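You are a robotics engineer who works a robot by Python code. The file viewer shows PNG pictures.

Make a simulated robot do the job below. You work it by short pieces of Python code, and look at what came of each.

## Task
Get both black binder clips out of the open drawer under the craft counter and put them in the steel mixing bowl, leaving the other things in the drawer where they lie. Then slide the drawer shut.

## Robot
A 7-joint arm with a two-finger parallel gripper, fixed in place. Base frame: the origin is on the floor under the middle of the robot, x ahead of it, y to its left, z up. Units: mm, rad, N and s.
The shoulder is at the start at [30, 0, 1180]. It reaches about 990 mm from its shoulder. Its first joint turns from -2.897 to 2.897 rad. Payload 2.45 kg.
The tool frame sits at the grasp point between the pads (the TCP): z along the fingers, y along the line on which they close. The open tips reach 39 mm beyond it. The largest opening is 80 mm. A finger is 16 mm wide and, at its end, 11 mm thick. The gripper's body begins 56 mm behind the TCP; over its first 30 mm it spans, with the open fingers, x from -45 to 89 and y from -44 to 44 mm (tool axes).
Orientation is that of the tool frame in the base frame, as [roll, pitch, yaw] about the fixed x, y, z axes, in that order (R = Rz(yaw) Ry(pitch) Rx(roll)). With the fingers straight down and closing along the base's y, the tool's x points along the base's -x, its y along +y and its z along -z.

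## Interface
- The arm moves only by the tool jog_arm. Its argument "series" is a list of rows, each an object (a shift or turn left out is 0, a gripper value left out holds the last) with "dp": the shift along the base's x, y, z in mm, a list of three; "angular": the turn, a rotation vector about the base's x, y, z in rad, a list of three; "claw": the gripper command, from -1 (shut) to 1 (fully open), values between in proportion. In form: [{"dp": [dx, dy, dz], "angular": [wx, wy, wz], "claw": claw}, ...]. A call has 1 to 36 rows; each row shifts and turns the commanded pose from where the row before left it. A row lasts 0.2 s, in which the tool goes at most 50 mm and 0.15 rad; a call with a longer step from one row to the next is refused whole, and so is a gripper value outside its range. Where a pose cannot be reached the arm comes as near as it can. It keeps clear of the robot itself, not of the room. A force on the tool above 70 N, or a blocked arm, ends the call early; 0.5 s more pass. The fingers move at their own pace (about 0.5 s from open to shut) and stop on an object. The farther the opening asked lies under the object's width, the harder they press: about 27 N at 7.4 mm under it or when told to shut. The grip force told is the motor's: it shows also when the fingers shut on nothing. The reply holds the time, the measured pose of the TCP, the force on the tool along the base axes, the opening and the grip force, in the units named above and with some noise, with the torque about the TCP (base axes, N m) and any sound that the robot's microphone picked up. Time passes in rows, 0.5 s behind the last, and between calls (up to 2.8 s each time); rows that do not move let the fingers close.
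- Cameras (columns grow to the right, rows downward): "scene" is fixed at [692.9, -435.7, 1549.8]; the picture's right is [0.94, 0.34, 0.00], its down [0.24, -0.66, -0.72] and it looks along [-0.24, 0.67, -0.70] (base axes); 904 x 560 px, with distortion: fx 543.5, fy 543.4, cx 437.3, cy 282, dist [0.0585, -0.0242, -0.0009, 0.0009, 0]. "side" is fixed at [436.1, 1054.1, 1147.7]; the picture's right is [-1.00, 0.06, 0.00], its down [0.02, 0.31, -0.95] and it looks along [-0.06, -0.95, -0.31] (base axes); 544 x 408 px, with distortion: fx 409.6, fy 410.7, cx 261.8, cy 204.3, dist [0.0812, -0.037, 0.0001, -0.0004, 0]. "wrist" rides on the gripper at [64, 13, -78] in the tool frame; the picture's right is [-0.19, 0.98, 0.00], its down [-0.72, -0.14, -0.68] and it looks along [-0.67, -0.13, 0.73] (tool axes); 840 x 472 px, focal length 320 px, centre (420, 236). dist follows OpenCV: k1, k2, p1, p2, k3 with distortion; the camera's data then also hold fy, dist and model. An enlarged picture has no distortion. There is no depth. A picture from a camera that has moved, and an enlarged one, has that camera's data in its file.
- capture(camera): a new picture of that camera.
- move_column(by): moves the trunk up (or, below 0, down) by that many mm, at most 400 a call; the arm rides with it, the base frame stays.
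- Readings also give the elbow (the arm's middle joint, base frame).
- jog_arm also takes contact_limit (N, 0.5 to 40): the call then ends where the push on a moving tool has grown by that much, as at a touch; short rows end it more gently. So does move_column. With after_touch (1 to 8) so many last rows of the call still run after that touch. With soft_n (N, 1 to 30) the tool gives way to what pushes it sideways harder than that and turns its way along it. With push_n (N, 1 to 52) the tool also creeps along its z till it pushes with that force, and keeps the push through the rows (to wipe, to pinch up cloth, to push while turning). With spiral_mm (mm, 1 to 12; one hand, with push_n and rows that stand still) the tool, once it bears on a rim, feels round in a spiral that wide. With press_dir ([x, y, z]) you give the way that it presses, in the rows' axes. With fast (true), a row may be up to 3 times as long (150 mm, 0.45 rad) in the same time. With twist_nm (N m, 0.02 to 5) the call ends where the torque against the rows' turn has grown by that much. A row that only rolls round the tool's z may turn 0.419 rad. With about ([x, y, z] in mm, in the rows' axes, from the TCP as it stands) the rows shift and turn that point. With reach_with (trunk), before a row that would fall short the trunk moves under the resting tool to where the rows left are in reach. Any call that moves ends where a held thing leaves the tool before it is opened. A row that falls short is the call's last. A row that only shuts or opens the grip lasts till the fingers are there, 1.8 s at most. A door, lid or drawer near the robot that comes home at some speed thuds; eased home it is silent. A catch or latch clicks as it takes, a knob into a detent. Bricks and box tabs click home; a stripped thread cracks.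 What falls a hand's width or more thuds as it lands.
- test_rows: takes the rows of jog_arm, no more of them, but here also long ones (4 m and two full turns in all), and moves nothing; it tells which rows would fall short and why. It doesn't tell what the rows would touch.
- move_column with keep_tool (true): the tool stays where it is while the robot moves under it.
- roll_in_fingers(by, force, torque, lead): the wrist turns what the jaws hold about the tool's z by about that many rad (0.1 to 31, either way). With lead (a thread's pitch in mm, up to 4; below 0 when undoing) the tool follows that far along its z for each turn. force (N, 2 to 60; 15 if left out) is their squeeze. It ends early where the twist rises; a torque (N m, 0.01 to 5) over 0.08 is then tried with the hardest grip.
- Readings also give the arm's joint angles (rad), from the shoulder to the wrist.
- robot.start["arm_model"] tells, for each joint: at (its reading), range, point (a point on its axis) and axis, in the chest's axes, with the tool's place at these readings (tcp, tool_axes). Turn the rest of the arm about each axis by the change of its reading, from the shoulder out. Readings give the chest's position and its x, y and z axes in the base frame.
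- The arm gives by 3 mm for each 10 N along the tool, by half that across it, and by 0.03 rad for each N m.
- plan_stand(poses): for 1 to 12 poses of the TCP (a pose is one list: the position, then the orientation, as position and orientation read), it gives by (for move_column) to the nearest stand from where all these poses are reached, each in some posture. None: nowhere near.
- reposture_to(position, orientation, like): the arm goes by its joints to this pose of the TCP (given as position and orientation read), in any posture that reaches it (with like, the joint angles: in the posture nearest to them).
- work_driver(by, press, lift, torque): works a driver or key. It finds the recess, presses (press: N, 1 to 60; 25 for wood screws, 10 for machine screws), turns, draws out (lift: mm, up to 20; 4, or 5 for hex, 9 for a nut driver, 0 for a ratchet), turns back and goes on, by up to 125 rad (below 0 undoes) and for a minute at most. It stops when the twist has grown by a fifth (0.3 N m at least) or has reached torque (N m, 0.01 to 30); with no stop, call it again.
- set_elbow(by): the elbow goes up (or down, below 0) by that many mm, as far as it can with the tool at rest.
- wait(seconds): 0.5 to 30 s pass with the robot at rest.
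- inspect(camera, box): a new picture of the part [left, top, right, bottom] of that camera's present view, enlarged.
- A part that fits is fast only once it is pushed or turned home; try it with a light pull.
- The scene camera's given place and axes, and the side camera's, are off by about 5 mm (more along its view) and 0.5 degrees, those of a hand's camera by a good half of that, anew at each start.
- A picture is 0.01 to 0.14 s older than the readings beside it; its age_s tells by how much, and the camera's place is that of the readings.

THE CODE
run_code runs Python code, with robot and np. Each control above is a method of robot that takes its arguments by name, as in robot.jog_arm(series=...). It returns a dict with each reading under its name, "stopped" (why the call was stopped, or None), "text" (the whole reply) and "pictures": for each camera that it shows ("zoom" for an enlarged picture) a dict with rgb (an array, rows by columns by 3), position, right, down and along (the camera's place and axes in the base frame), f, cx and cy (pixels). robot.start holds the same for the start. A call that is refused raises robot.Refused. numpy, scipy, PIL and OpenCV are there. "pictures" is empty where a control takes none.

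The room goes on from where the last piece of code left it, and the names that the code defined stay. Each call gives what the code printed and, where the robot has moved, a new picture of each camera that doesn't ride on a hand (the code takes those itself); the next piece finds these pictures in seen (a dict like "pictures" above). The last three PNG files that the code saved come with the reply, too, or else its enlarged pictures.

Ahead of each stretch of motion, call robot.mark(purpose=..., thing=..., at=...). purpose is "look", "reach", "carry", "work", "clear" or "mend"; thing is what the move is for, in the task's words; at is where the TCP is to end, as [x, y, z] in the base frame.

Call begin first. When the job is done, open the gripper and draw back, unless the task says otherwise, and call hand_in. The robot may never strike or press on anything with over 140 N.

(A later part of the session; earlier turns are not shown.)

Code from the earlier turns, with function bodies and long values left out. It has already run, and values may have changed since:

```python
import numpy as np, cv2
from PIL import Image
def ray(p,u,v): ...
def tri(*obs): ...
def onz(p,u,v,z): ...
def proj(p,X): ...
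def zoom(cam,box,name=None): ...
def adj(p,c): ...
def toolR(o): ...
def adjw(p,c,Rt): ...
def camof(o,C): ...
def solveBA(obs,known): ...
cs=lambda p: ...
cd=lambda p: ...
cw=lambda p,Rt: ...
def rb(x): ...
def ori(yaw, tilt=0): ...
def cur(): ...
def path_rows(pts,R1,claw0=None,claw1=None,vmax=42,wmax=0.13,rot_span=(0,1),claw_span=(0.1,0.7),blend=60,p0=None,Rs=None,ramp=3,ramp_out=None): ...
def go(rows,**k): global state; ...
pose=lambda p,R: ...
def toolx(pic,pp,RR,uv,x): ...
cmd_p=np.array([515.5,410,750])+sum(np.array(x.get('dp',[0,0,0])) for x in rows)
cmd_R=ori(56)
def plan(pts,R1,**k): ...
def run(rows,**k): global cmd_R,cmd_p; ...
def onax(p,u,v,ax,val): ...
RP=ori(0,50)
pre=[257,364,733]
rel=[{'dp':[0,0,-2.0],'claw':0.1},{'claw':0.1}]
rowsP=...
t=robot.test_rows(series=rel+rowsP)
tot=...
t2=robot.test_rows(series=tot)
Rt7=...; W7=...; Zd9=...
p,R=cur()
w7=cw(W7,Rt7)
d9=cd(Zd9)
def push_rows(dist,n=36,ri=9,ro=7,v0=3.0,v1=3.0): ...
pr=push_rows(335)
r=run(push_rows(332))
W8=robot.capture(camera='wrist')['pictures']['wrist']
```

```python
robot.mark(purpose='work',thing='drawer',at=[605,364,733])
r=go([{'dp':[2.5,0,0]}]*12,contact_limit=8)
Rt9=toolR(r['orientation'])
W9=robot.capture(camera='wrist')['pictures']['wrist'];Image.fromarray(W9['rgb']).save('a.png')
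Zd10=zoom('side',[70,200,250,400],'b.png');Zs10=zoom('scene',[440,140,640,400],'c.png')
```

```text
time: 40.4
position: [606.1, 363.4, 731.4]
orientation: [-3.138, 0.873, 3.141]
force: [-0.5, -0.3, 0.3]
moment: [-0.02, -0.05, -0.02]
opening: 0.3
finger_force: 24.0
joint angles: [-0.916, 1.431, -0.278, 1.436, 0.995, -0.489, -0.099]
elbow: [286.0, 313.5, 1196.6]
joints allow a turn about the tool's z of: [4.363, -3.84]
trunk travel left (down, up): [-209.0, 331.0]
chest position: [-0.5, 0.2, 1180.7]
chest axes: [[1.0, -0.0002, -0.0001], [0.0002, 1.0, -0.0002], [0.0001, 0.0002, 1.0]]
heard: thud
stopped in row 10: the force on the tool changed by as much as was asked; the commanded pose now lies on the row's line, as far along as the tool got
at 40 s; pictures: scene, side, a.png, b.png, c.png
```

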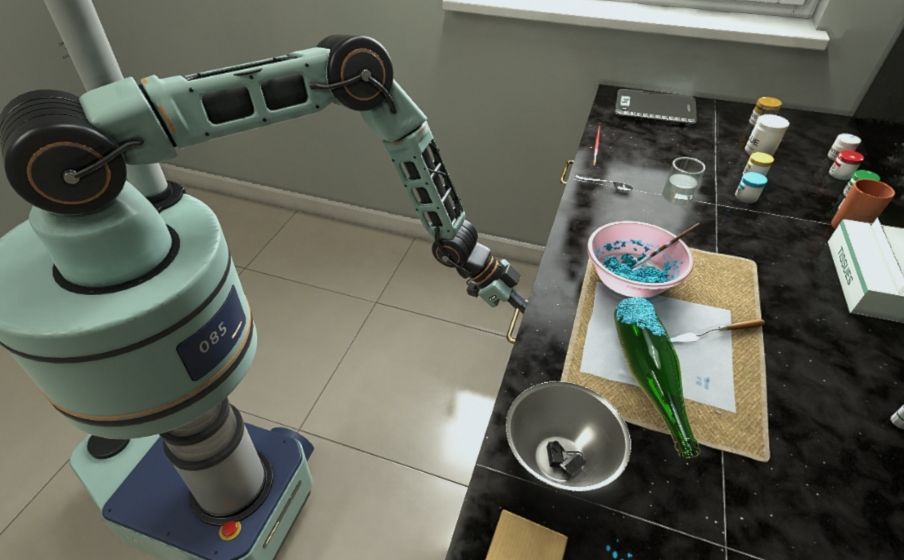

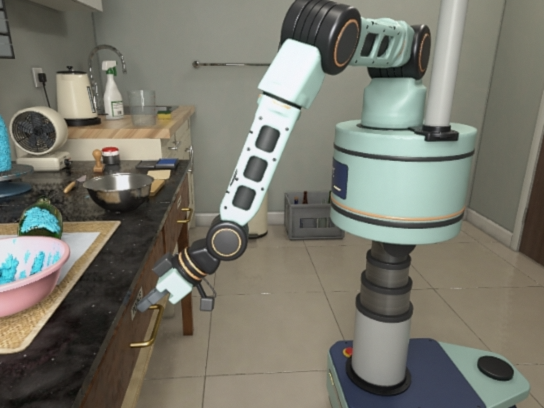

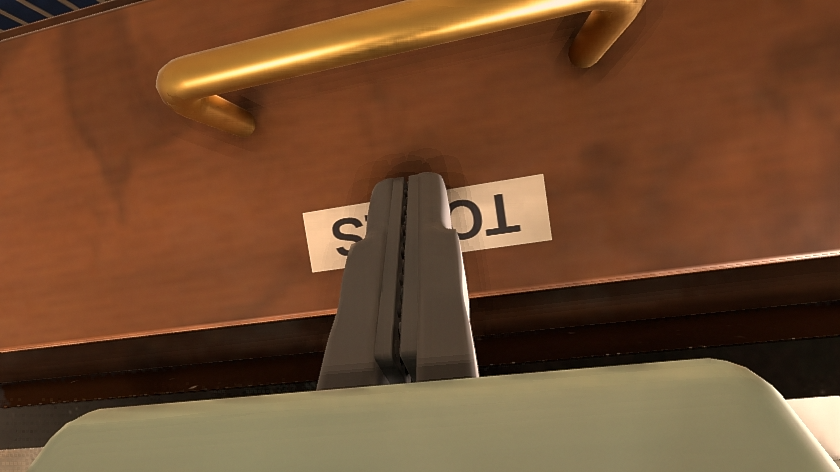

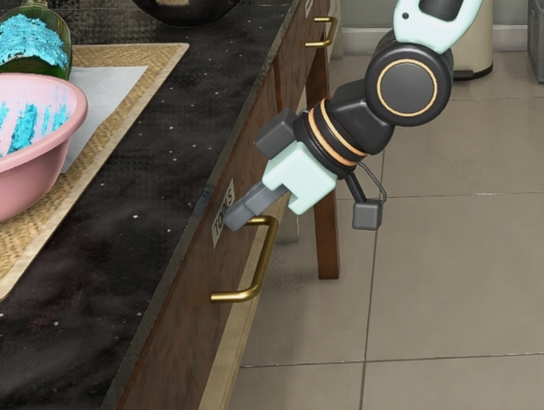

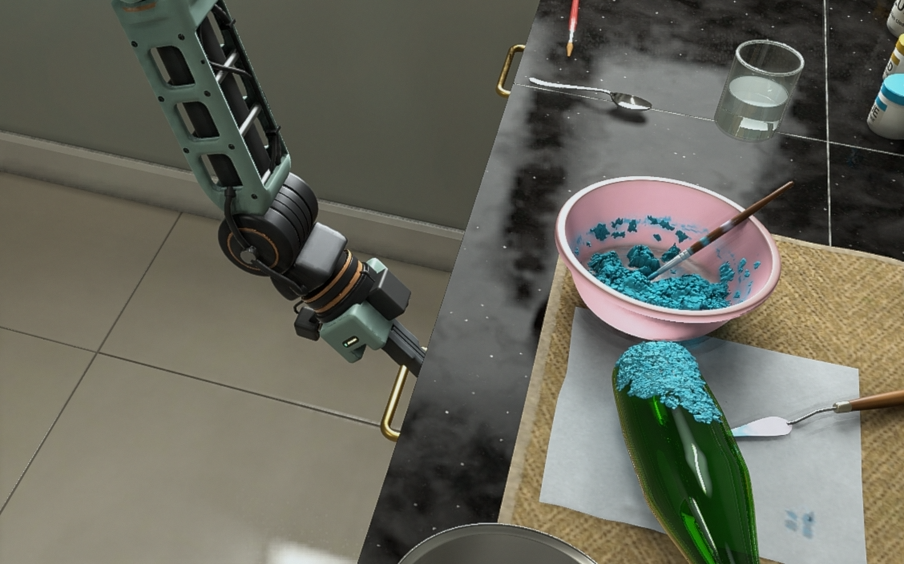

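```python
cmd_p=np.array([606.1,364,733.])
tgt=[470,364,850]
rows=plan([[540,364,770],tgt],cmd_R,claw0=-1,claw1=1,claw_span=(.25,.9),blend=40,vmax=35)
print(robot.test_rows(series=rows)['text'])
robot.mark(purpose='clear',thing='drawer',at=tgt)
r=run(rows)
Zd11=zoom('side',[70,170,290,408],'a.png');zoom('scene',[470,360,680,510],'b.png')
Wf=robot.capture(camera='wrist')['pictures']['wrist'];Image.fromarray(Wf['rgb']).save('c.png')
d10=cd(Zd10)
print('our foot',onax(d10,211,297,1,426),'neighbour foot',onax(d10,305,44,1,-194))
```

```text
every row is in reach
time: 42.5
position: [470.7, 363.1, 848.1]
orientation: [3.137, 0.872, 3.135]
force: [-0.5, -0.7, 0.5]
moment: [0.0, -0.01, -0.01]
opening: 79.4
finger_force: 0.1
joint angles: [-1.093, 1.072, -0.213, 1.951, 1.011, -0.646, -0.005]
elbow: [211.4, 327.7, 1340.2]
joints allow a turn about the tool's z of: [4.363, -1.047]
trunk travel left (down, up): [-209.0, 331.0]
chest position: [-0.2, 0.2, 1180.6]
chest axes: [[1.0, -0.0001, -0.0003], [0.0001, 1.0, -0.0002], [0.0003, 0.0002, 1.0]]
cmd [470. 364. 850.]
our foot [620.9 426.  689.7] neighbour foot [ 622.2 -194.   689.4]
at 43 s; pictures: scene, side, a.png, b.png, c.png
```

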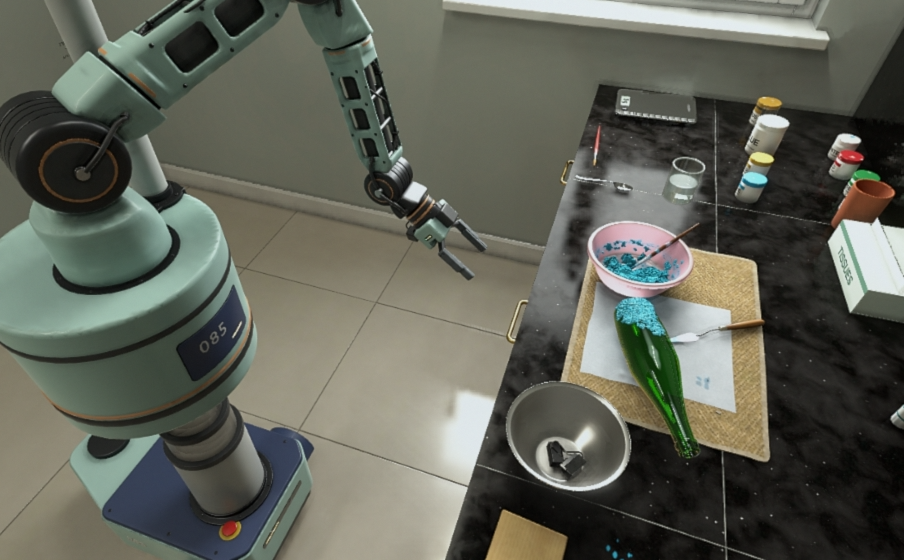

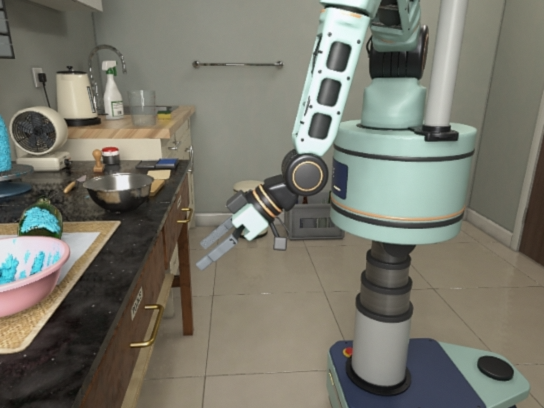

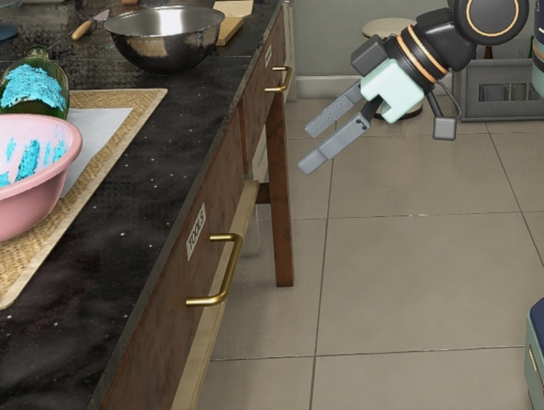

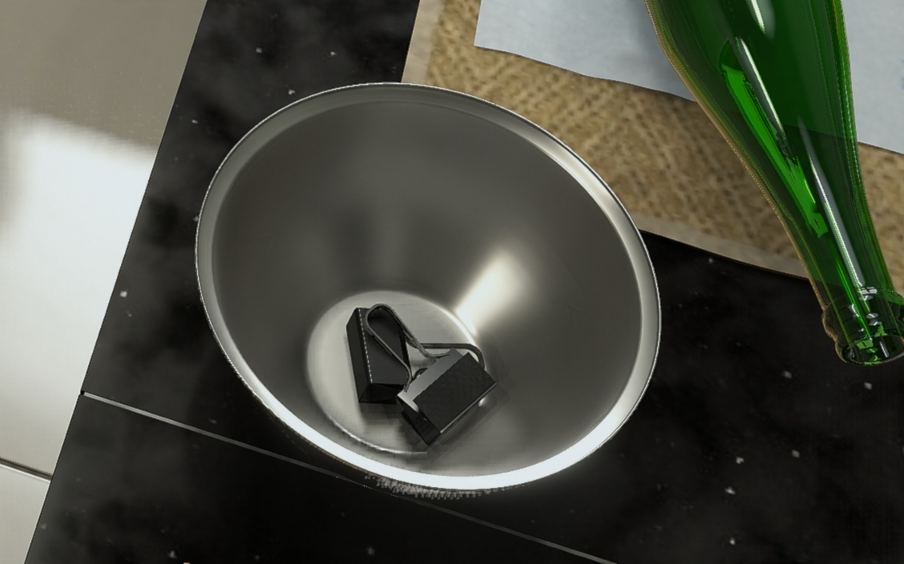

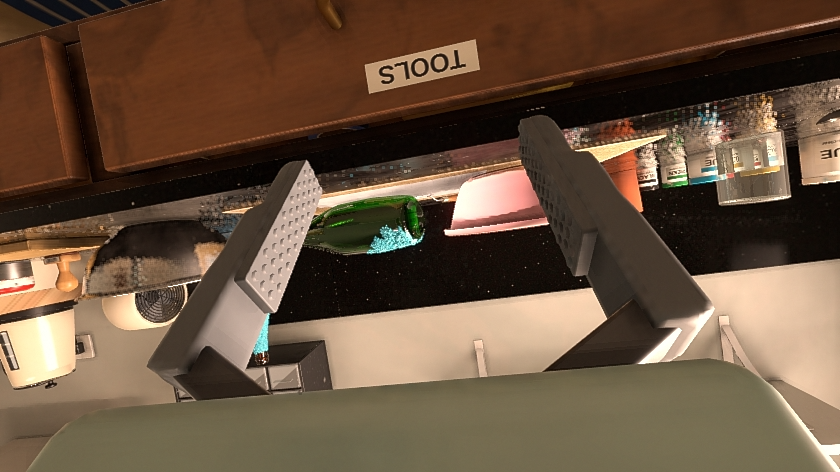

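Request:
hand_in()

```text
Handed in.
```

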